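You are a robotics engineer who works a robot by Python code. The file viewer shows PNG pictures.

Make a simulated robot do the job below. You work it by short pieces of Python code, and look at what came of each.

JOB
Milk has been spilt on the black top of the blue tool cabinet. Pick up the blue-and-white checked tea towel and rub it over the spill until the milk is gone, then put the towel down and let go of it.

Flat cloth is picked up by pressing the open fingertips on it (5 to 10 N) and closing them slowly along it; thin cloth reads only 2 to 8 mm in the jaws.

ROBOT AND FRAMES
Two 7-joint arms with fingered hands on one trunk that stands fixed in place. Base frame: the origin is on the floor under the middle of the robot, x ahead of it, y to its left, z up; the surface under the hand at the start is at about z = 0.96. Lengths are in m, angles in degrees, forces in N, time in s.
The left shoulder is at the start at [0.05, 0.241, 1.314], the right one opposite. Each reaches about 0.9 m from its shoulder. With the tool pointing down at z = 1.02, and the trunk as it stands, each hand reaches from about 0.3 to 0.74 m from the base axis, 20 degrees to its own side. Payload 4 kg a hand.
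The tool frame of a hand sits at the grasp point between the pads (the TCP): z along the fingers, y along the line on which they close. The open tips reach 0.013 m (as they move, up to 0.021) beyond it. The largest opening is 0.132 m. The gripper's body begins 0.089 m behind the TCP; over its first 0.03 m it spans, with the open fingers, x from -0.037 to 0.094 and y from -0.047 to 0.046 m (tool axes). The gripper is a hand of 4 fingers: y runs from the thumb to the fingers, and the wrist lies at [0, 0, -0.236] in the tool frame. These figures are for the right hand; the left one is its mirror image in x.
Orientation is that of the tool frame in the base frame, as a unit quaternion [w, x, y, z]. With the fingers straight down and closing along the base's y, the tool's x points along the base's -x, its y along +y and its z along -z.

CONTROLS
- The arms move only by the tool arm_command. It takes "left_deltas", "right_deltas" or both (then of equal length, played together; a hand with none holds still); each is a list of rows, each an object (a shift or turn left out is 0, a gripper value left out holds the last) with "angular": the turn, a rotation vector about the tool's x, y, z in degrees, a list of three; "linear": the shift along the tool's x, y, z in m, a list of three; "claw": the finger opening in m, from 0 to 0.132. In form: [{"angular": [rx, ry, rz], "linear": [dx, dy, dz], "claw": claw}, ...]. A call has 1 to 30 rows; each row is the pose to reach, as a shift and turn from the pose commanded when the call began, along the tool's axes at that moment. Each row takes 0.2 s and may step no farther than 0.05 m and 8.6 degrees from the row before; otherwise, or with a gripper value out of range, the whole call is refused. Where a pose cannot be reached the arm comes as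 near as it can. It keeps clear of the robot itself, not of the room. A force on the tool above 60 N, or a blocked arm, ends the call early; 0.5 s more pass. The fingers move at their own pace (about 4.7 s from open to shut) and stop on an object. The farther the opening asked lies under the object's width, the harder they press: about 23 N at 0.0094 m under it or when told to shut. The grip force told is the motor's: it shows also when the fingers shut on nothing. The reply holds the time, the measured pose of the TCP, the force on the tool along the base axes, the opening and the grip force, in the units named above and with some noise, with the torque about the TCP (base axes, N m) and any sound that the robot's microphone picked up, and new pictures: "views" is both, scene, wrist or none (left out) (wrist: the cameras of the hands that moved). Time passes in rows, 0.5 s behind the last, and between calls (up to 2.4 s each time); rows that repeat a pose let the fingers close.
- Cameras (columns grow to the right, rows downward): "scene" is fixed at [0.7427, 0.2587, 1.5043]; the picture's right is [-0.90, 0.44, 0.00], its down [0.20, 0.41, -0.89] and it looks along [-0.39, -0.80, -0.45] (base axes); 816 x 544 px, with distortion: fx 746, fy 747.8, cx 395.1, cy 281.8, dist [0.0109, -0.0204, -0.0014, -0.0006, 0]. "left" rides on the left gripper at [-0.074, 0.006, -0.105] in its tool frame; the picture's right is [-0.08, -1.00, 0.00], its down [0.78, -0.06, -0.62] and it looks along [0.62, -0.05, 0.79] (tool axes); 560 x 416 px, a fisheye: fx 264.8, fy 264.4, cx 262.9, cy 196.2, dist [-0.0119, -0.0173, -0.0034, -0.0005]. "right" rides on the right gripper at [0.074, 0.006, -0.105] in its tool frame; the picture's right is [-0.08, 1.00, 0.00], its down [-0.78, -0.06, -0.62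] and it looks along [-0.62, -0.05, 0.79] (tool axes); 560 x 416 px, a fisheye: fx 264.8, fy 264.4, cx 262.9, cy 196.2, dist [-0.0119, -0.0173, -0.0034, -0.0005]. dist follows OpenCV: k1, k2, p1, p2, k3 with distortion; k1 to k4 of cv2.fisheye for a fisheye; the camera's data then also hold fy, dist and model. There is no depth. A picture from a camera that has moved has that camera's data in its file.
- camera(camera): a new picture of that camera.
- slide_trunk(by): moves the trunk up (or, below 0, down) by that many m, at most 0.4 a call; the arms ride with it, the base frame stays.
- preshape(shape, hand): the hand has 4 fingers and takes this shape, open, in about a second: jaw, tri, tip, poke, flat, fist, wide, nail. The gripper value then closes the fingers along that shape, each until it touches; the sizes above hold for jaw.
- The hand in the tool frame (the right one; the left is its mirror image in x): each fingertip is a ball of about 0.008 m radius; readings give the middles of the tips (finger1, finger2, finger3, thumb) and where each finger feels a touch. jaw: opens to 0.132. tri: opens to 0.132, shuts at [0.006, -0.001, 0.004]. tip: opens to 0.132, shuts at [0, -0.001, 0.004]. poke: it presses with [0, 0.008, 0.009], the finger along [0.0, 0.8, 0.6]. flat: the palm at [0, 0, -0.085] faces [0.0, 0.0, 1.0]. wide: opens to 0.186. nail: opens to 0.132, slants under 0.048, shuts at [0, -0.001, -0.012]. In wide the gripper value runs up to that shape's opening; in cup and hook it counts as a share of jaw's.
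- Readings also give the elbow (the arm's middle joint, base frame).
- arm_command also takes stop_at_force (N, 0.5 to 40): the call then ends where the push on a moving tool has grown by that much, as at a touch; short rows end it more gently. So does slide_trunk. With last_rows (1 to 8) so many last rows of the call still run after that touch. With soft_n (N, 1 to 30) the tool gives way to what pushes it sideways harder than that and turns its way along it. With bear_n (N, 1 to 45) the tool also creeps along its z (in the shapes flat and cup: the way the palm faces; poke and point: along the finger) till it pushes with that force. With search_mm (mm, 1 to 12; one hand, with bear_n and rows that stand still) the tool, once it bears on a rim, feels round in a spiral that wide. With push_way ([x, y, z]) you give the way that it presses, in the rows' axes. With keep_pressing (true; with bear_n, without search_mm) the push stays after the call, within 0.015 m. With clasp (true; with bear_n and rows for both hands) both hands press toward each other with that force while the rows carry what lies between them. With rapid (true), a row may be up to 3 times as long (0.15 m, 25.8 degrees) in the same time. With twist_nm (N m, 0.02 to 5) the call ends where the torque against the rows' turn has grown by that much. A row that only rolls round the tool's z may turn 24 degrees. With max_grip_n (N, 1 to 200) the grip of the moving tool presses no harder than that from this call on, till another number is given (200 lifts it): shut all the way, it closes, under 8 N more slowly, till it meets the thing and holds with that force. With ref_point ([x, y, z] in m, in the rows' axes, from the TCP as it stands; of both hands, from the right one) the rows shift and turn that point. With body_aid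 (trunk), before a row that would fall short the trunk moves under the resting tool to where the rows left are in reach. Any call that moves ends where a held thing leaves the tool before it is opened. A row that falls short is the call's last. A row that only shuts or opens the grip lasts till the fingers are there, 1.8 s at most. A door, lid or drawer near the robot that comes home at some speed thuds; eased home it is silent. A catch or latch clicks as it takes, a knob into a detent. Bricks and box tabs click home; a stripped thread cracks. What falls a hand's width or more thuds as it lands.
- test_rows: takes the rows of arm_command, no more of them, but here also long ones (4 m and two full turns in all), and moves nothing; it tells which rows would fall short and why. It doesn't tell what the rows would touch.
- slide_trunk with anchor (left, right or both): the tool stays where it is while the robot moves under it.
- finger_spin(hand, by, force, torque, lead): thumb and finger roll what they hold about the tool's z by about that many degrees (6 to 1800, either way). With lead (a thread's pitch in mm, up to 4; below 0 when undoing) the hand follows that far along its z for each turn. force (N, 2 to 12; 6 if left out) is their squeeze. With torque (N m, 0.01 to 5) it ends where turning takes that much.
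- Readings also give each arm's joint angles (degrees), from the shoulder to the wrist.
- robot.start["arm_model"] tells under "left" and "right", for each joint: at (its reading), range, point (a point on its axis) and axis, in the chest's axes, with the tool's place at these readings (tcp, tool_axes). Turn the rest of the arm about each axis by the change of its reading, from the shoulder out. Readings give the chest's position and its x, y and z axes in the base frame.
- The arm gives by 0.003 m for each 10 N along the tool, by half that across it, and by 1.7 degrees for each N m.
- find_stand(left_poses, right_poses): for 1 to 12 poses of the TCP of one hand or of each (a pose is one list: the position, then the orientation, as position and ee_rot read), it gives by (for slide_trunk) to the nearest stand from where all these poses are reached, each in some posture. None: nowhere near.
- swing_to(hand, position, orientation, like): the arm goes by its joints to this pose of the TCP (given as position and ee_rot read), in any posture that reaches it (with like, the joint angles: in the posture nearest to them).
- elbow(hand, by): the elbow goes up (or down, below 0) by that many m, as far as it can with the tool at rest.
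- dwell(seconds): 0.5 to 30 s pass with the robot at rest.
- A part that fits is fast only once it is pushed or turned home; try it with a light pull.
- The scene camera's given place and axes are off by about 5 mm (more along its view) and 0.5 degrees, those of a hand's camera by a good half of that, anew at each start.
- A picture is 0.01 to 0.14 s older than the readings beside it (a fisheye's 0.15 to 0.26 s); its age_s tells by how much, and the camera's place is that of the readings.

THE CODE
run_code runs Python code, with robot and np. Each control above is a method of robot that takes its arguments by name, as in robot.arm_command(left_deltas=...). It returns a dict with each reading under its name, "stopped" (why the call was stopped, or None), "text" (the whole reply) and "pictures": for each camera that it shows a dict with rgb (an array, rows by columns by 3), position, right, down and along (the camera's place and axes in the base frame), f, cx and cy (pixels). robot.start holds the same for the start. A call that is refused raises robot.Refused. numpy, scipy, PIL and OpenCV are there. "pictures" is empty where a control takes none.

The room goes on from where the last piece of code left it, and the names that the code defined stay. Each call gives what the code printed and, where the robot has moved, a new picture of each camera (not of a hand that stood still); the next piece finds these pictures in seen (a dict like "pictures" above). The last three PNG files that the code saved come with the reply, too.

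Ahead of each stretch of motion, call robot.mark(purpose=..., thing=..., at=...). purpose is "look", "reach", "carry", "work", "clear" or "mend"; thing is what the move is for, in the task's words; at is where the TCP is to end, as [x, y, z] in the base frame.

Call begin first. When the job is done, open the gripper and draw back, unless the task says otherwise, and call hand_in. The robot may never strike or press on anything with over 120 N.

Request:
begin()

```text
The code runs in /workdir/runs/start0.
time_s: 0.0
left_position: [0.4578, -0.047, 1.1658]
left_ee_rot: [0.001, -0.001, 1.0, 0.0]
left_ft_force: [0.2, 0.4, 0.0]
left_ft_torque: [0.02, 0.01, 0.0]
left_opening: 0.1321
left_grip_force: 0.1
left_shape: jaw
left_fingertips: [[-0.0226, 0.0744, 0.0055], [-0.0004, 0.0742, 0.0051], [0.0239, 0.0738, 0.0051], [0.0003, -0.0763, 0.0031]]
left_joint angles: [125.9, 2.4, 61.1, 90.8, 128.8, 67.7, -19.0]
left_elbow: [0.3401, 0.2304, 1.5043]
right_position: [0.3652, -0.4171, 1.1702]
right_ee_rot: [0.0, 0.001, 1.0, -0.001]
right_ft_force: [0.0, -0.5, -0.2]
right_ft_torque: [-0.01, -0.03, 0.0]
right_opening: 0.1321
right_grip_force: 0.1
right_shape: jaw
right_fingertips: [[0.0231, 0.0738, 0.0049], [0.0001, 0.0741, 0.005], [-0.0229, 0.0735, 0.0049], [-0.0005, -0.0747, 0.0047]]
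right_joint angles: [143.8, -16.7, -50.6, 122.3, -132.3, 54.6, 17.3]
right_elbow: [0.2634, -0.1652, 1.574]
trunk travel left (down, up): [-0.325, 0.026]
chest position: [0.0301, 0.0007, 1.3149]
chest axes: [[1.0, 0.0, -0.0005], [0.0, 1.0, 0.0], [0.0005, 0.0, 1.0]]
at 0 s; pictures: scene, right, left
```

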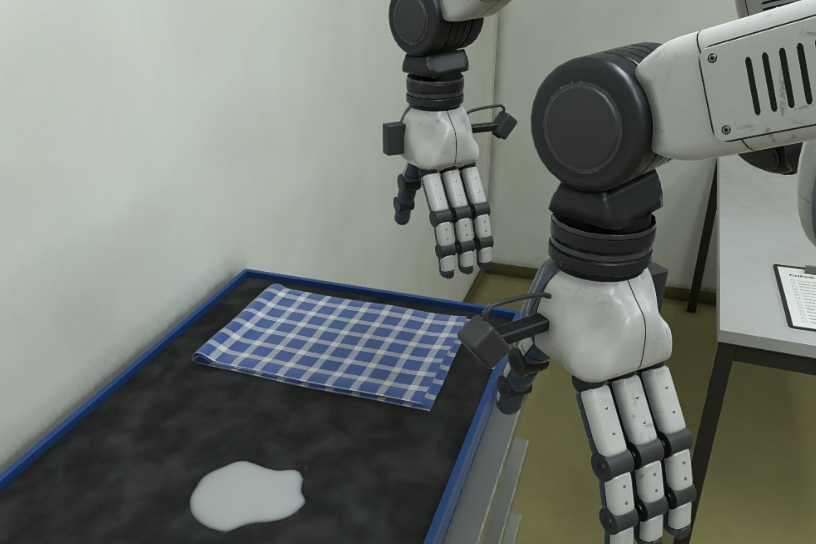

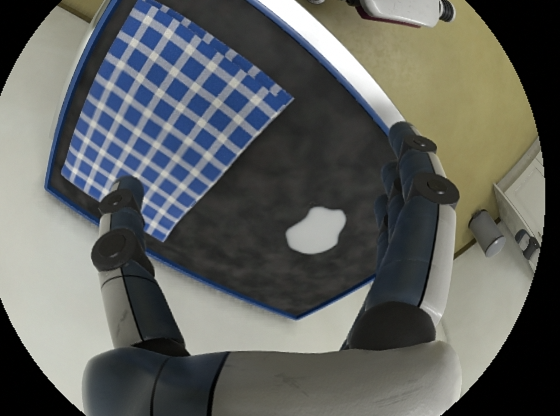

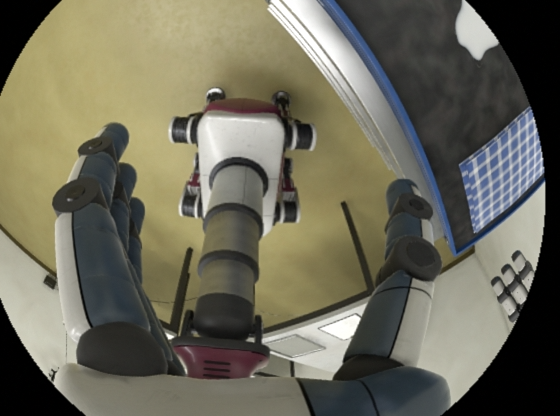

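```python
import cv2, numpy as np
from PIL import Image
S=robot.start
print(S.keys())
for k,p in S['pictures'].items():
    print(k,{a:b for a,b in p.items() if a!='rgb'})
    Image.fromarray(p['rgb']).resize((p['rgb'].shape[1]*2,p['rgb'].shape[0]*2),Image.LANCZOS).save(f'{k}0.png')
print(S['arm_model'])
```

```text
dict_keys(['stopped', 'text', 'time_s', 'left_position', 'left_ee_rot', 'left_ft_force', 'left_ft_torque', 'left_opening', 'left_grip_force', 'left_shape', 'left_fingertips', 'left_joint angles', 'left_elbow', 'right_position', 'right_ee_rot', 'right_ft_force', 'right_ft_torque', 'right_opening', 'right_grip_force', 'right_shape', 'right_fingertips', 'right_joint angles', 'right_elbow', 'trunk travel left (down, up)', 'chest position', 'chest axes', 'pictures', 'arm_model'])
scene {'position': array([0.7427, 0.2587, 1.5043]), 'right': array([-0.899 ,  0.4379,  0.    ]), 'down': array([ 0.1991,  0.4088, -0.8907]), 'along': array([-0.39  , -0.8007, -0.4547]), 'f': 746.0, 'cx': 395.1, 'cy': 281.8, 'fy': 747.8, 'dist': array([ 0.0109, -0.0204, -0.0014, -0.0006,  0.    ]), 'model': 'radial', 'age_s': 0.093}
right {'position': array([ 0.2913, -0.41  ,  1.2762]), 'right': array([ 0.0757,  0.9972, -0.0016]), 'down': array([ 0.7857, -0.0587,  0.6158]), 'along': array([ 0.614 , -0.0478, -0.7879]), 'f': 264.8, 'cx': 262.9, 'cy': 196.2, 'fy': 264.4, 'dist': array([-0.0119, -0.0173, -0.0034, -0.0005]), 'model': 'fisheye', 'age_s': 0.18}
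left {'position': array([ 0.5318, -0.0417,  1.2702]), 'right': array([ 0.0781, -0.9969,  0.0019]), 'down': array([-0.7858, -0.0605,  0.6155]), 'along': array([-0.6136, -0.0496, -0.7881]), 'f': 264.8, 'cx': 262.9, 'cy': 196.2, 'fy': 264.4, 'dist': array([-0.0119, -0.0173, -0.0034, -0.0005]), 'model': 'fisheye', 'age_s': 0.234}
{'left': {'at': [125.94, 2.39, 61.08, 90.78, 128.82, 67.74, -18.97], 'range': [[-66.0, 170.0], [-23.0, 147.0], [-147.0, 147.0], [2.0, 144.0], [-164.0, 164.0], [-115.0, 115.0], [-172.0, 172.0]], 'point': [[0.02, 0.1702, 0.0], [0.02, 0.2412, 0.0], [0.1033, 0.2455, 0.0604], [0.3072, 0.2289, 0.19], [0.3626, 0.1411, 0.1694], [0.4277, -0.0474, 0.0879], [0.4278, -0.0475, 0.0329]], 'axis': [[0.0, -1.0, 0.0], [-0.5869, 0.0, 0.8096], [-0.8089, -0.0416, -0.5864], [0.4974, 0.4832, -0.7205], [-0.3023, 0.875, 0.3781], [0.9453, 0.3261, 0.0013], [-0.0015, 0.0004, 1.0]], 'slides': [False, False, False, False, False, False, False], 'tcp': [0.428, -0.0475, -0.1484], 'tool_axes': [[-1.0, -0.0011, -0.0015], [-0.0011, 1.0, -0.0004], [0.0015, -0.0004, -1.0]]}, 'right': {'at': [143.75, -16.7, -50.56, 122.33, -132.25, 54.61, 17.25], 'range': [[-66.0, 170.0], [-23.0, 147.0], [-147.0, 147.0], [2.0, 144.0], [-164.0, 164.0], [-115.0, 115.0], [-172.0, 172.0]], 'point': [[0.02, -0.1702, 0.0], [0.02, -0.2412, 0.0], [0.0783, -0.2116, 0.0795], [0.2339, -0.1651, 0.2591], [0.2834, -0.2487, 0.217], [0.3353, -0.4164, 0.0923], [0.3353, -0.4164, 0.0373]], 'axis': [[0.0, -1.0, 0.0], [0.8065, 0.0, -0.5913], [0.5663, 0.2874, 0.7724], [0.5149, 0.6085, -0.6039], [0.2409, -0.7787, -0.5793], [0.9552, 0.2961, -0.0008], [-0.0008, -0.0001, -1.0]], 'slides': [False, False, False, False, False, False, False], 'tcp': [0.3351, -0.4165, -0.1441], 'tool_axes': [[-1.0, 0.0005, 0.0008], [0.0005, 1.0, -0.0001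], [-0.0008, -0.0001, -1.0]]}}
at 0 s; pictures: scene0.png, right0.png, left0.png
```

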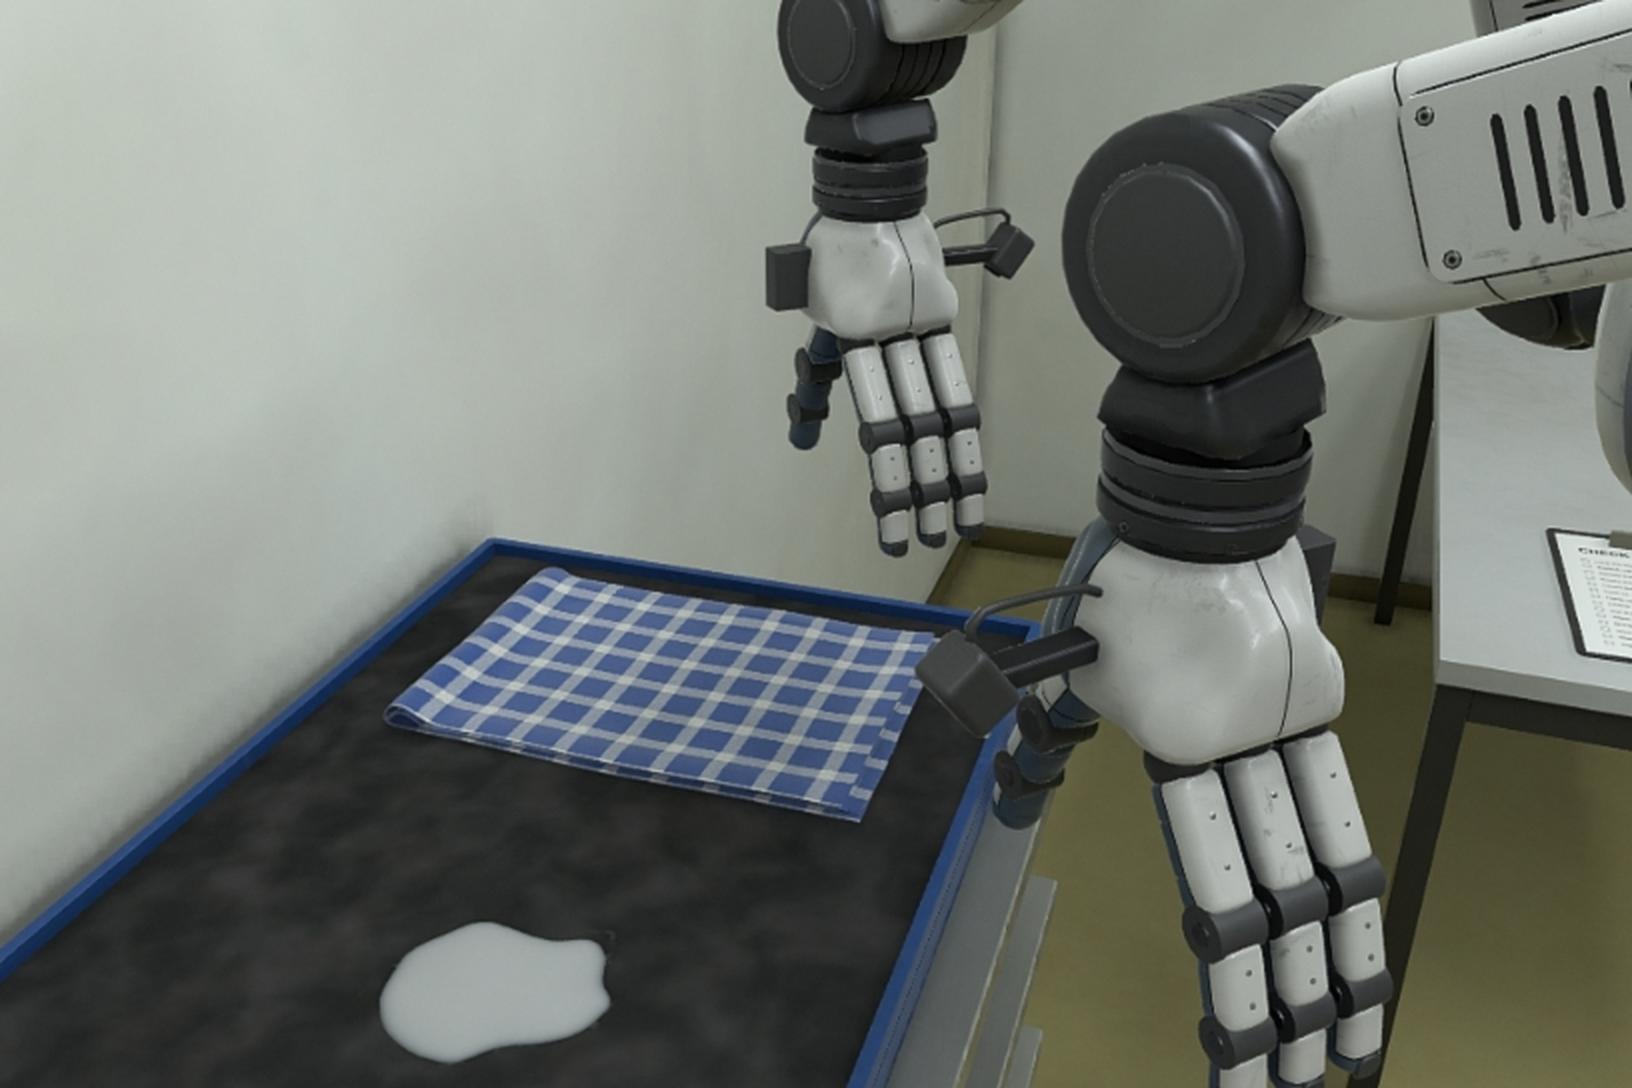

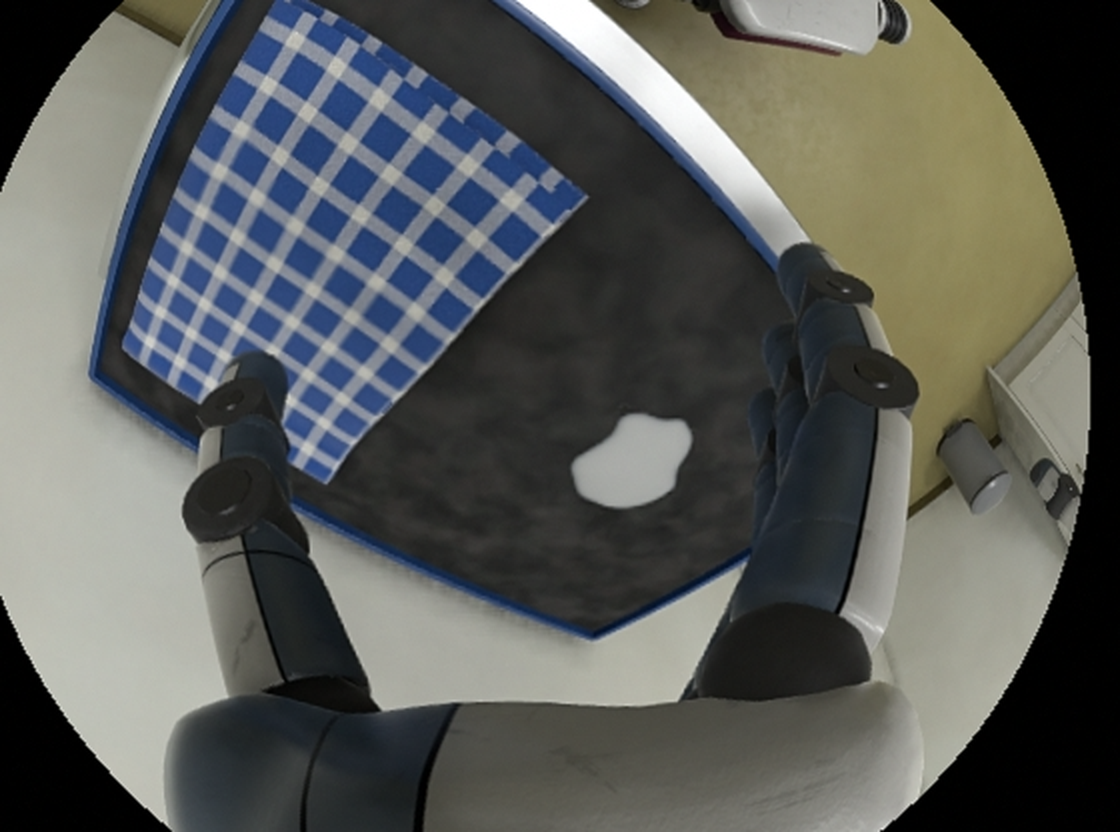

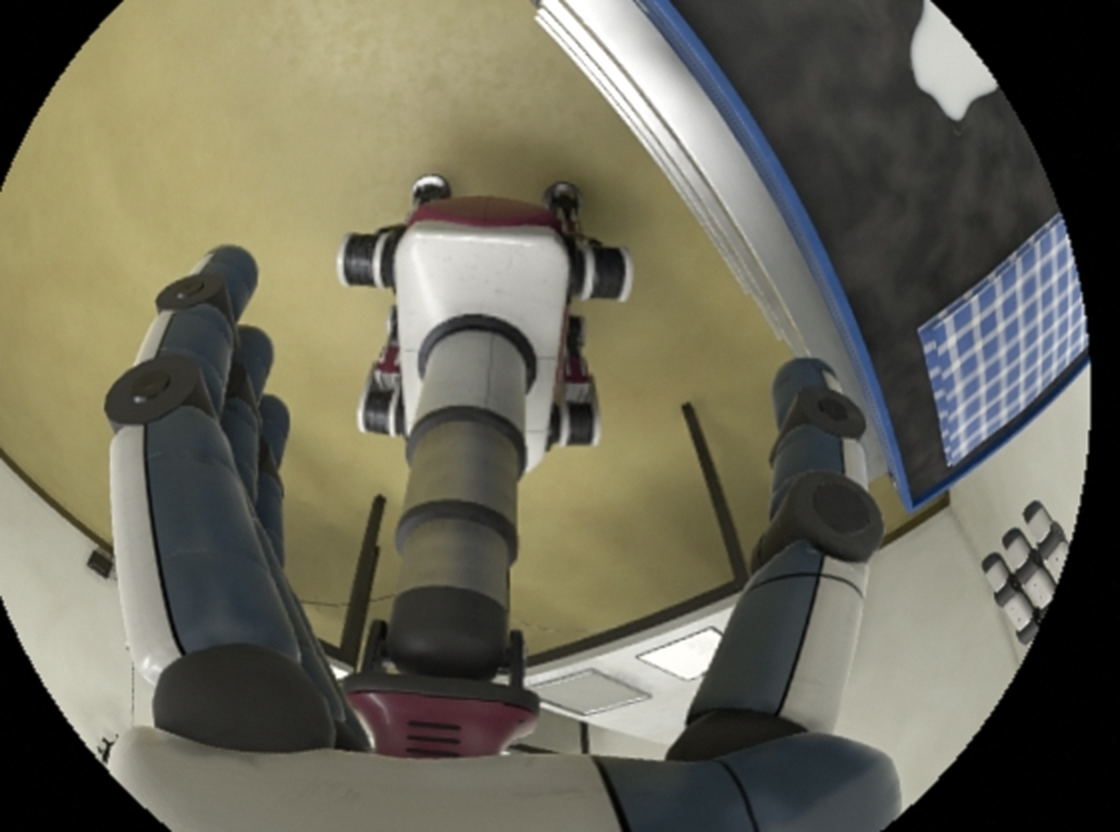

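```python
def Kd(p):
    return np.array([[p['f'],0,p['cx']],[0,p['fy'],p['cy']],[0,0,1.]]),np.array(p['dist'],float)
def ray(p,u,v):
    K,D=Kd(p); pt=np.array([[[u,v]]],float)
    n=(cv2.fisheye.undistortPoints(pt,K,D) if p['model']=='fisheye' else cv2.undistortPoints(pt,K,D))[0,0]
    d=n[0]*np.array(p['right'])+n[1]*np.array(p['down'])+np.array(p['along'])
    return np.array(p['position']),d/np.linalg.norm(d)
def onz(p,u,v,z):
    o,d=ray(p,u,v); return o+d*(z-o[2])/d[2]
def tri(*rs):
    A=np.zeros((3,3));b=np.zeros(3)
    for o,d in rs:
        M=np.eye(3)-np.outer(d,d);A+=M;b+=M@o
    x=np.linalg.solve(A,b)
    return x,[round(float(np.linalg.norm(np.cross(x-o,d))),4) for o,d in rs]
def proj(p,P):
    P=np.asarray(P,float).reshape(-1,3)-np.array(p['position'])
    C=P@np.array([p['right'],p['down'],p['along']]).T
    K,D=Kd(p)
    if p['model']=='fisheye':
        r=np.hypot(C[:,0],C[:,1]);th=np.arctan2(r,C[:,2])
        td=th*(1+D[0]*th**2+D[1]*th**4+D[2]*th**6+D[3]*th**8)
        td[th>1.35]=10
        return np.stack([p['f']*td*C[:,0]/r+p['cx'],p['fy']*td*C[:,1]/r+p['cy']],1)
    x=C[:,0]/C[:,2];y=C[:,1]/C[:,2];r2=x*x+y*y
    k=1+D[0]*r2+D[1]*r2**2
    xd=x*k+2*D[2]*x*y+D[3]*(r2+2*x*x);yd=y*k+D[2]*(r2+2*y*y)+2*D[3]*x*y
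    o=np.stack([p['f']*xd+p['cx'],p['fy']*yd+p['cy']],1); o[(r2>1.2)|(C[:,2]<0)]=-1000
    return o
def topview(p,z,x0=0.05,x1=0.95,y0=-0.9,y1=0.1,s=1000):
    # picture up = +x, picture right = -y
    xs=np.arange(x1,x0,-1/s);ys=np.arange(y1,y0,-1/s)
    X,Y=np.meshgrid(xs,ys,indexing='ij')
    uv=proj(p,np.stack([X,Y,np.full_like(X,z)],-1)).reshape(*X.shape,2).astype(np.float32)
    im=cv2.remap(p['rgb'],uv[...,0],uv[...,1],cv2.INTER_CUBIC)
    for x in np.arange(np.ceil(x0*10)/10,x1,0.1):
        r=int((x1-x)*s);cv2.line(im,(0,r),(12,r),(255,255,0),1);cv2.putText(im,f'{x:.1f}',(14,r+4),0,0.45,(255,255,0),1)
        for y in np.arange(np.ceil(y0*10)/10,y1,0.1):
            cv2.drawMarker(im,(int((y1-y)*s),r),(255,255,0),cv2.MARKER_CROSS,5,1)
    for y in np.arange(np.ceil(y0*10)/10,y1,0.1):
        c=int((y1-y)*s);cv2.putText(im,f'{y:.1f}',(c-15,14),0,0.45,(255,255,0),1)
    return im
P0=S['pictures'];sc,ri,le=P0['scene'],P0['right'],P0['left']
def r2(p,u,v): return ray(p,(u-0.5)/2,(v-0.5)/2)
print('towel near corner',tri(r2(sc,860,821),r2(ri,589,197),r2(le,918,329)))
print('towel fold corner',tri(r2(sc,386,714),r2(ri,328,484)))
print('towel far corner',tri(r2(sc,550,567),r2(ri,122,345)))
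print('rim corner',tri(r2(sc,492,540),r2(ri,89,376)))
print('spill tip',tri(r2(sc,601,944),r2(ri,627,415),r2(le,957,121)))
for k,p in P0.items(): Image.fromarray(topview(p,0.96)).save(f'top_{k}.png')
```

```text
towel near corner (array([ 0.38671356, -0.37904014,  0.96223874]), [0.0029, 0.0011, 0.0025])
towel fold corner (array([ 0.61890509, -0.61397856,  0.96818856]), [0.004, 0.004])
towel far corner (array([ 0.45258919, -0.77818598,  0.9634104 ]), [0.0027, 0.0027])
rim corner (array([ 0.47947497, -0.85174881,  0.9621833 ]), [0.0041, 0.0041])
spill tip (array([ 0.56355908, -0.34978086,  0.95959487]), [0.0049, 0.0025, 0.0026])
at 0 s; pictures: top_scene.png, top_right.png, top_left.png
```

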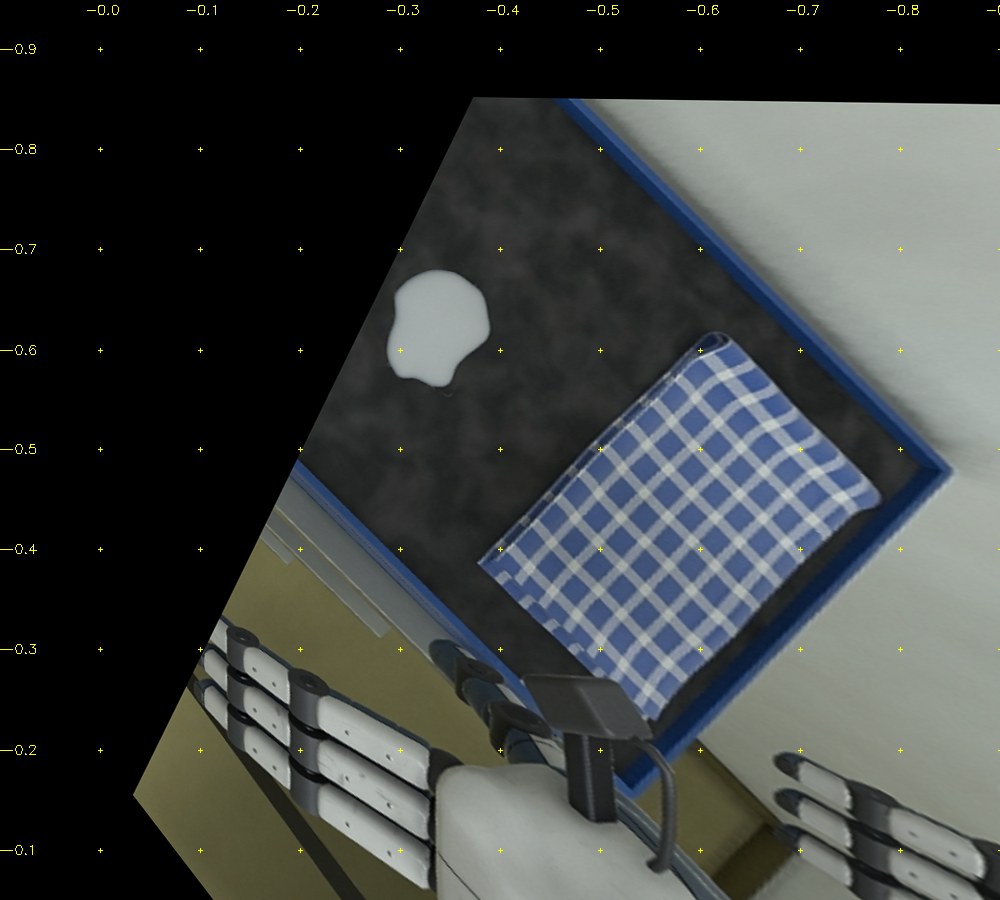

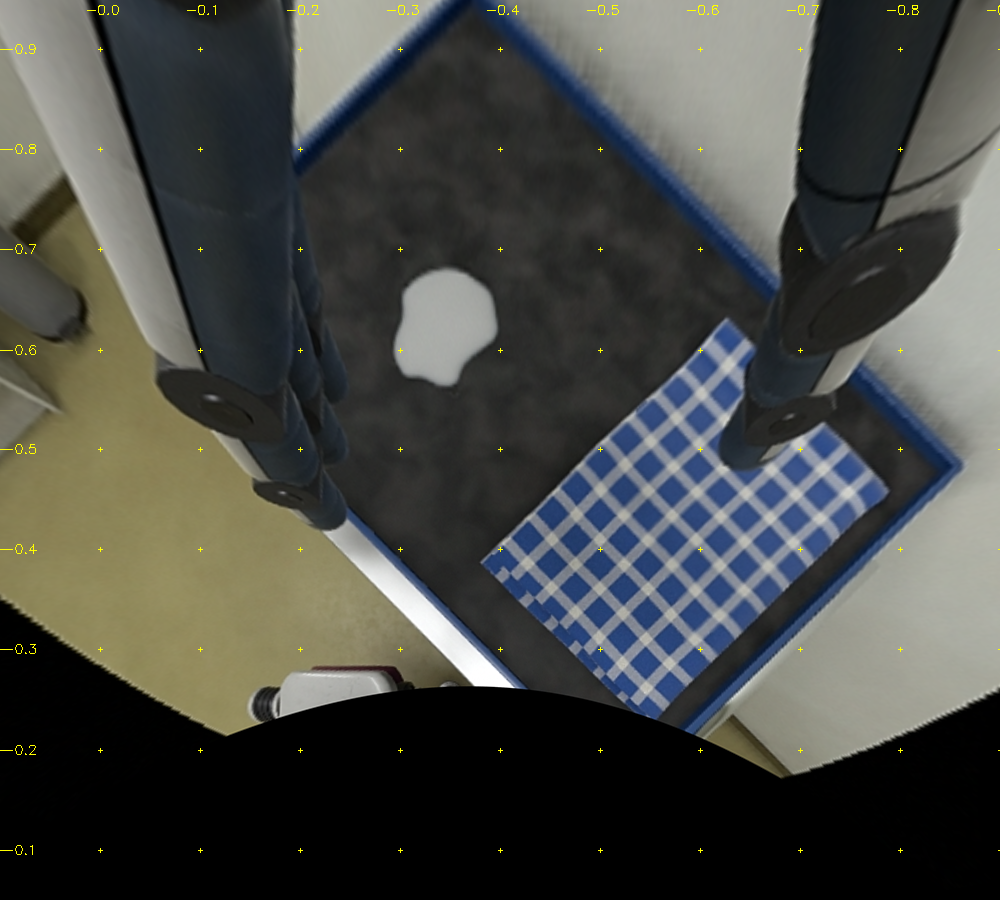

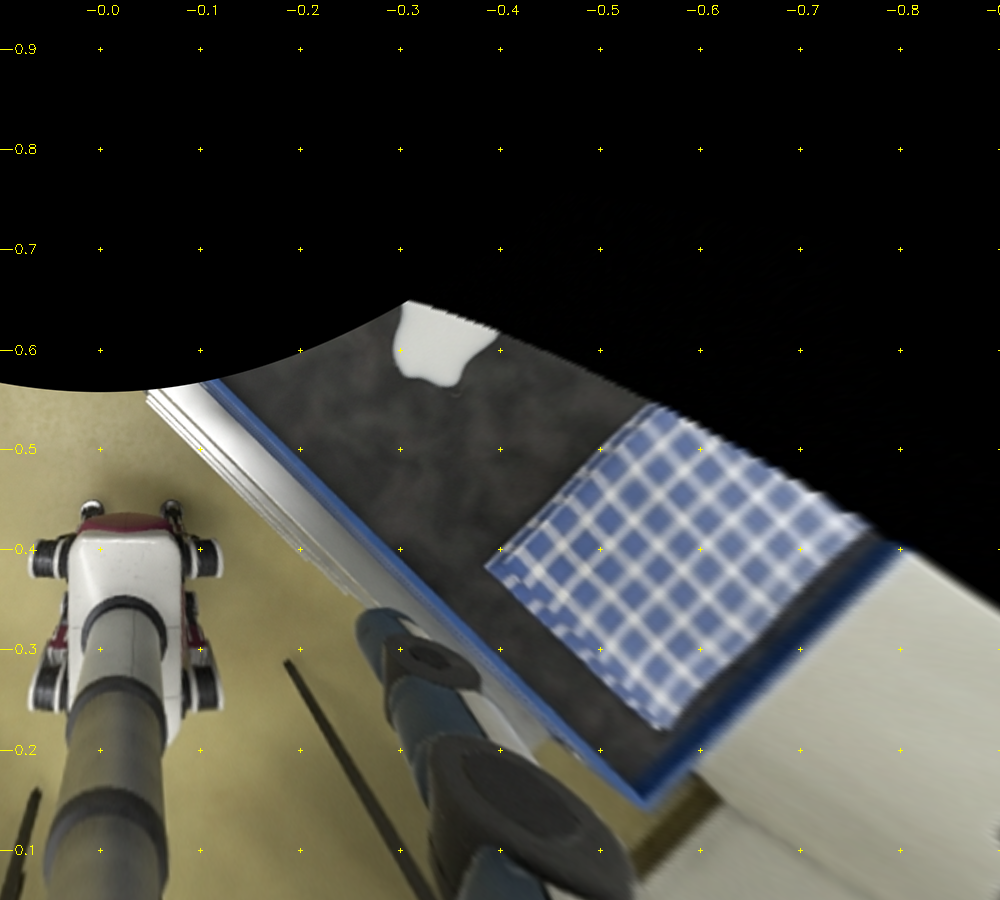

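```python
from scipy.spatial.transform import Rotation as Rot
def crop(p,box,k,name):
    im=Image.fromarray(p['rgb']).crop(box); im.resize((im.width*k,im.height*k),Image.LANCZOS).save(name)
crop(sc,(170,260,490,430),5,'c1.png')
crop(sc,(170,440,340,544),7,'c2.png')
U=np.array([1,1,0])/2**.5; V=np.array([1,-1,0])/2**.5; Z=np.array([0,0,1.])
def uvz(u,v,z): return u*U+v*V+z*Z
def touv(p): p=np.array(p); return np.round([p@U,p@V,p[2]],4)
def q2R(q): return Rot.from_quat([q[1],q[2],q[3],q[0]])
def R2q(R): x,y,z,w=R.as_quat(); return [w,x,y,z]
Rdown=q2R([0,0,1,0])
def Ryaw(a): return Rot.from_euler('z',a,degrees=True)*Rdown
cmd={'p':np.array(S['right_position']),'R':q2R(S['right_ee_rot'])}
def mkrows(poses,base=None):
    b=base or cmd; rows=[]
    for q in poses:
        r={'linear':[float(x) for x in b['R'].inv().apply(np.array(q[0])-b['p'])],'angular':[float(x) for x in (b['R'].inv()*q[1]).as_rotvec(degrees=True)]}
        if len(q)>2 and q[2] is not None: r['claw']=float(q[2])
        rows.append(r)
    return rows
Rg=Ryaw(-45)
print(Rg.as_matrix().round(2))
for n,p in dict(near=[0.387,-0.379,0],fold=[0.619,-0.614,0],far=[0.4526,-0.778,0],spill=[0.622,-0.341,0],rim=[0.48,-0.852,0]).items(): print(n,touv(p))
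way=[uvz(-0.11,0.71,1.0),uvz(-0.11,0.71,0.97),uvz(-0.11,0.71,1.22),uvz(0.2,0.68,1.22),uvz(0.2,0.68,0.98),uvz(0.3,0.75,0.98),uvz(0.3,0.61,0.98),uvz(0.1,0.61,0.98),uvz(0.1,0.75,0.98)]
print(robot.test_rows(right_deltas=mkrows([(w,Rg) for w in way]))['text'])
```

```text
[[-0.71  0.71  0.  ]
 [ 0.71  0.71  0.  ]
 [ 0.    0.   -1.  ]]
near [0.0057 0.5416 0.    ]
fold [0.0035 0.8719 0.    ]
far [-0.2301  0.8702  0.    ]
spill [0.1987 0.6809 0.    ]
rim [-0.263   0.9419  0.    ]
right hand would fall short: row 6, 7 (row 6: the arm is stretched; short by 0.043 m and 0.0 degrees; another posture of the arm reaches the last pose; with body_aid the robot looks for a place from which the rows are in reach)
right fingertips at the last pose, as now bent (base frame): [[0.637, -0.39, 0.975], [0.653, -0.406, 0.975], [0.669, -0.422, 0.975], [0.548, -0.511, 0.976]]
at 0 s; pictures: scene, c1.png, c2.png
```

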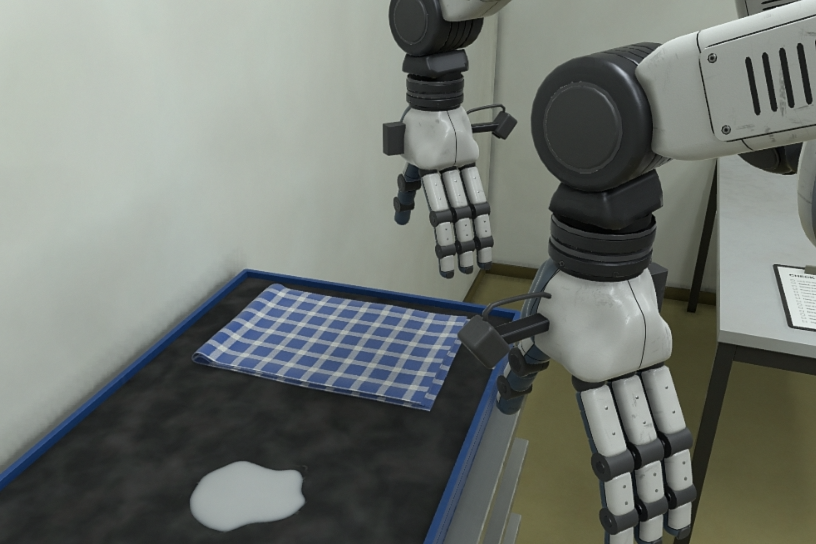

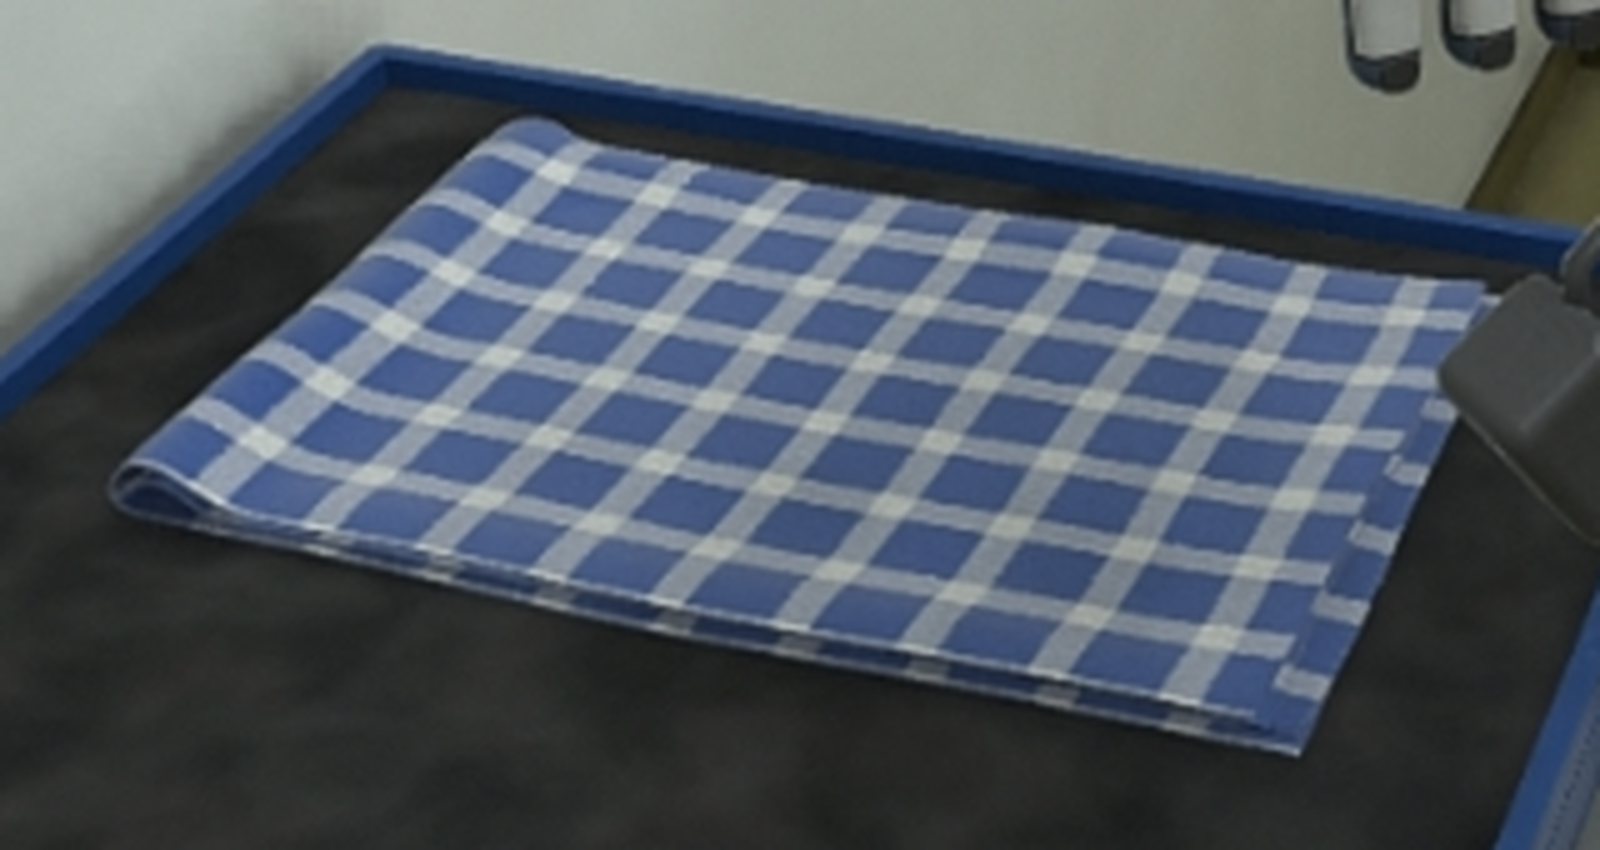

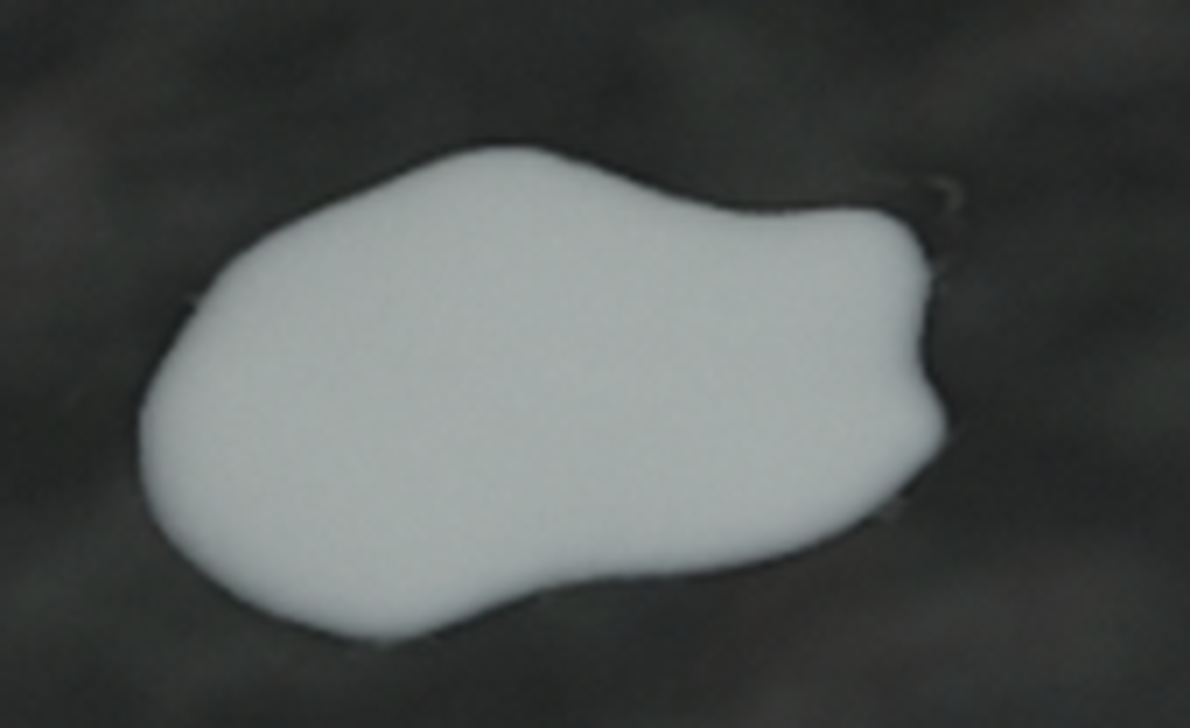

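```python
from scipy.spatial.transform import Slerp
from math import comb
def bez(P,n=400):
    P=np.array(P,float);t=np.linspace(0,1,n)[:,None];k=len(P)-1
    return sum(comb(k,i)*t**i*(1-t)**(k-i)*P[i] for i in range(k+1))
def along(path,R0,R1,n,claw=None,rend=1.0):
    s=np.r_[0,np.cumsum(np.linalg.norm(np.diff(path,axis=0),axis=1))]
    t=np.arange(1,n+1)/n; e=0.25*t+0.75*(1-np.cos(np.pi*t))/2
    sl=Slerp([0,1],Rot.concatenate([R0,R1]))
    return [(np.array([np.interp(a*s[-1],s,path[:,i]) for i in range(3)]),sl(min(1,a/rend)),claw) for a in e]
last=None
def go(poses,sync=False,show=True,**kw):
    global last
    r=robot.arm_command(right_deltas=mkrows(poses),**kw); last=r
    if sync or r['stopped']:
        cmd['p']=np.array(r['right_position']); cmd['R']=q2R(r['right_ee_rot'])
    else:
        cmd['p']=np.array(poses[-1][0]); cmd['R']=poses[-1][1]
    if show: print('\n'.join(l for l in r['text'].split('\n') if not l.startswith(('left_','chest','trunk'))), '\nuvz',touv(r['right_position']))
    return r
Rg=Ryaw(45)
def Rtilt(a): return Rot.from_rotvec(-U*a,degrees=True)*Rg
print(Rg.as_matrix().round(2), Rtilt(12).as_matrix().round(2))
G=uvz(-0.113,0.712,0.995)
way=[(G,Rg),(uvz(-0.11,0.71,0.97),Rg),(uvz(-0.11,0.71,1.18),Rg),(uvz(0.2,0.68,1.18),Rtilt(12))]+[(uvz(0.2+0.075*np.cos(a),0.68+0.075*np.sin(a),0.975),Rtilt(12)) for a in np.linspace(0,2*np.pi,13)]
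print(robot.test_rows(right_deltas=mkrows(way))['text'])
robot.mark(purpose='reach',thing='blue-and-white checked tea towel',at=[float(x) for x in uvz(-0.113,0.712,0.975)])
p0=cmd['p']
r=go(along(bez([p0,[G[0],G[1],1.13],G]),cmd['R'],Rg,10,rend=0.85))
```

```text
[[-0.71 -0.71  0.  ]
 [-0.71  0.71  0.  ]
 [-0.    0.   -1.  ]] [[-0.71 -0.69  0.15]
 [-0.71  0.69 -0.15]
 [-0.   -0.21 -0.98]]
every row is in reach
right fingertips at the last pose, as now bent (base frame): [[0.608, -0.251, 0.955], [0.624, -0.235, 0.955], [0.64, -0.218, 0.955], [0.727, -0.337, 0.986]]
time_s: 2.5
right_position: [0.423, -0.5827, 0.9937]
right_ee_rot: [0.0, -0.383, 0.924, 0.002]
right_ft_force: [-0.2, -0.1, 0.5]
right_ft_torque: [0.01, 0.01, 0.0]
right_opening: 0.1321
right_grip_force: 0.0
right_shape: jaw
right_fingertips: [[0.0231, 0.0738, 0.0049], [0.0001, 0.0741, 0.005], [-0.0229, 0.0735, 0.0049], [-0.0005, -0.0747, 0.0047]]
right_joint angles: [120.4, 19.7, -41.0, 89.2, -138.2, 41.1, -26.9]
right_elbow: [0.335, -0.3768, 1.4561]
right joints allow a turn about the tool's z of: [210.0, -160.0] 
uvz [-0.1129  0.7111  0.9937]
at 2 s; pictures: scene, right
```

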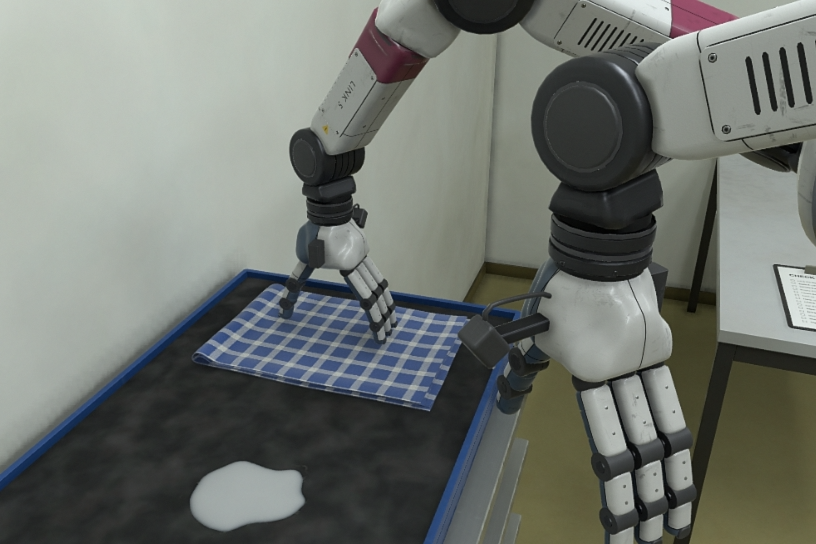

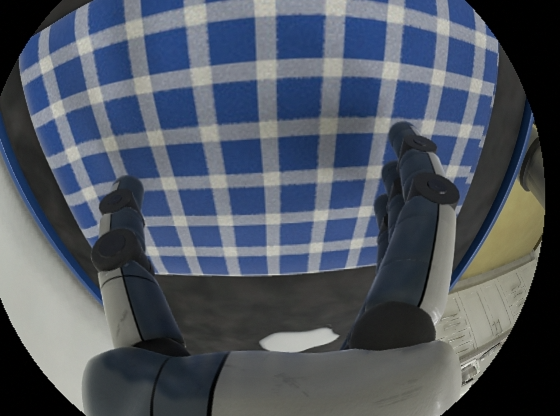

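```python
p=cmd['p'].copy()
r=go([(p-Z*0.004*i,Rg) for i in range(1,10)],stop_at_force=4)
if r['stopped']:
    ztouch=r['right_position'][2]
    p=cmd['p'].copy();R=cmd['R']
    r=go([(p,R,0.132)]*2+[(p,R,c) for c in np.linspace(0.126,0,22)],sync=True,bear_n=8,views='both')
    crop(r['pictures']['scene'],(170,230,490,430),4,'c1.png')
```

```text
time_s: 4.3
right_position: [0.4239, -0.5822, 0.9767]
right_ee_rot: [0.0, -0.383, 0.924, 0.001]
right_ft_force: [0.6, 0.7, 1.1]
right_ft_torque: [-0.01, 0.02, -0.03]
right_opening: 0.1321
right_grip_force: 0.0
right_shape: jaw
right_fingertips: [[0.0231, 0.0738, 0.0049], [0.0001, 0.0741, 0.005], [-0.0229, 0.0735, 0.0049], [-0.0002, -0.0755, 0.0036]]
right_joint angles: [118.2, 20.6, -39.6, 88.3, -137.0, 39.7, -27.5]
right_elbow: [0.3382, -0.3799, 1.4403]
right joints allow a turn about the tool's z of: [210.0, -160.0]
stopped in row 7 (right hand): the force on the tool changed by as much as was asked; the commanded pose now lies on the row's line, as far along as the tool got 
uvz [-0.1119  0.7114  0.9767]
time_s: 13.4
right_position: [0.4238, -0.5814, 0.9751]
right_ee_rot: [0.0, -0.383, 0.924, 0.002]
right_ft_force: [-0.1, 0.3, 9.2]
right_mean force: [-0.14, 0.12, 7.58]
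right_ft_torque: [0.05, 0.08, 0.01]
right_opening: 0.0139
right_grip_force: 23.1
right_shape: jaw
right_fingertips: [[0.0229, 0.0114, 0.0041], [-0.0007, 0.0138, 0.0031], [-0.0229, 0.0106, 0.0035], [-0.0003, -0.01, -0.0003]]
right_joint angles: [118.0, 20.5, -39.7, 88.1, -136.8, 39.9, -27.7]
right_elbow: [0.3385, -0.3793, 1.4432]
right joints allow a turn about the tool's z of: [210.0, -160.0] 
uvz [-0.1114  0.7108  0.9751]
at 13 s; pictures: scene, right, c1.png
```

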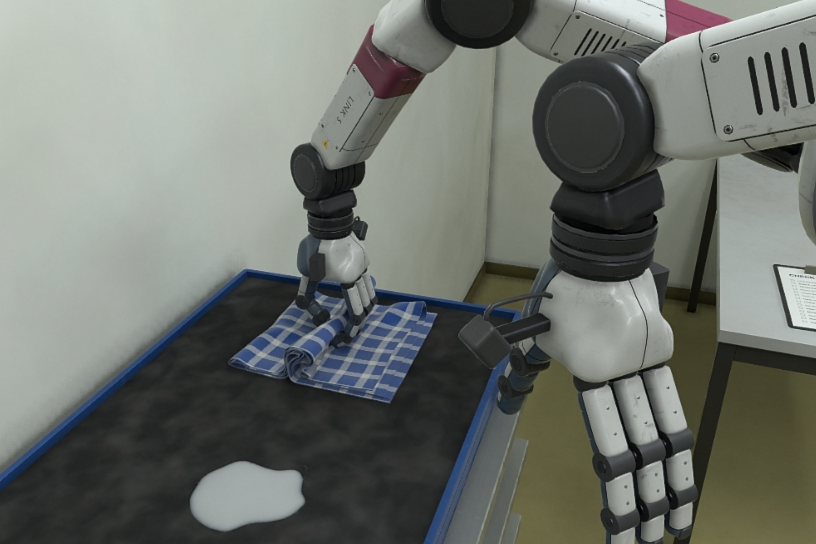

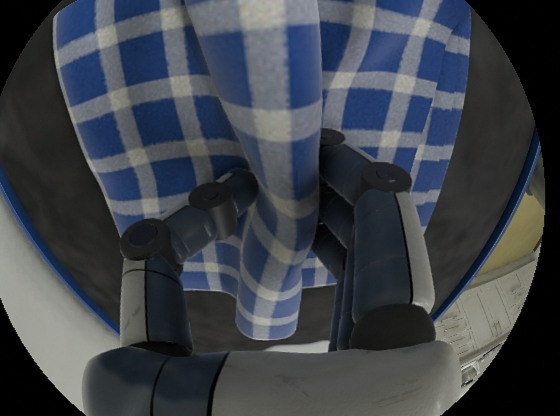

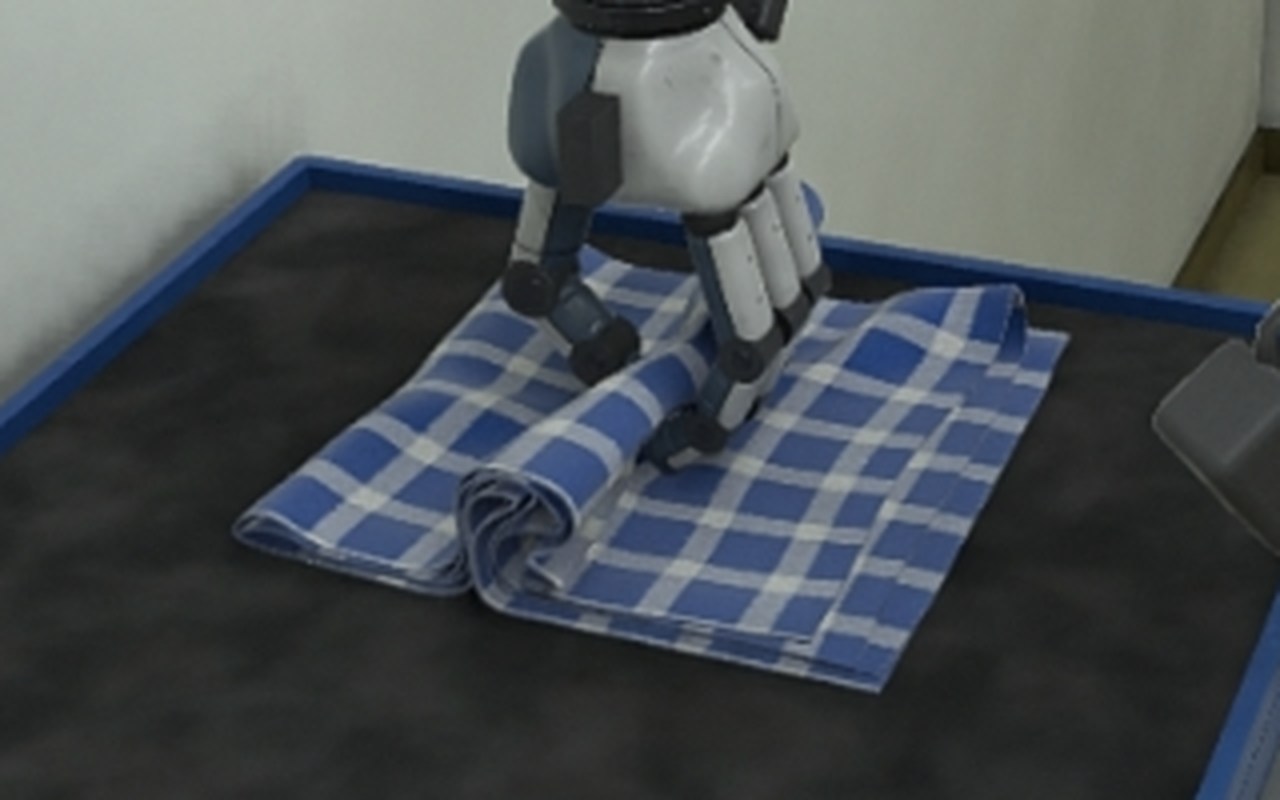

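```python
A=uvz(0.19,0.61,1.13)
robot.mark(purpose='carry',thing='blue-and-white checked tea towel',at=[float(x) for x in A])
p=cmd['p'].copy()
path=bez([p,p+Z*0.13,p+Z*0.2,uvz(0.05,0.65,1.16),A])
r=go(along(path,cmd['R'],Rtilt(10),16),views='both')
crop(r['pictures']['scene'],(120,180,520,544),3,'c1.png')
```

```text
time_s: 17.5
right_position: [0.5648, -0.2962, 1.1279]
right_ee_rot: [0.032, -0.379, 0.921, -0.081]
right_ft_force: [-0.2, 0.2, -0.7]
right_ft_torque: [0.03, 0.04, -0.03]
right_opening: 0.0091
right_grip_force: 23.2
right_shape: jaw
right_fingertips: [[0.0228, 0.009, 0.0039], [0.0, 0.0132, 0.0051], [-0.0232, 0.0094, 0.0034], [-0.0006, -0.0094, 0.002]]
right_joint angles: [136.7, -16.9, -22.2, 95.5, -148.7, 42.2, 18.4]
right_elbow: [0.2977, -0.1505, 1.54]
right joints allow a turn about the tool's z of: [0.0, -200.0] 
uvz [0.1899 0.6088 1.1279]
at 17 s; pictures: scene, right, c1.png
```

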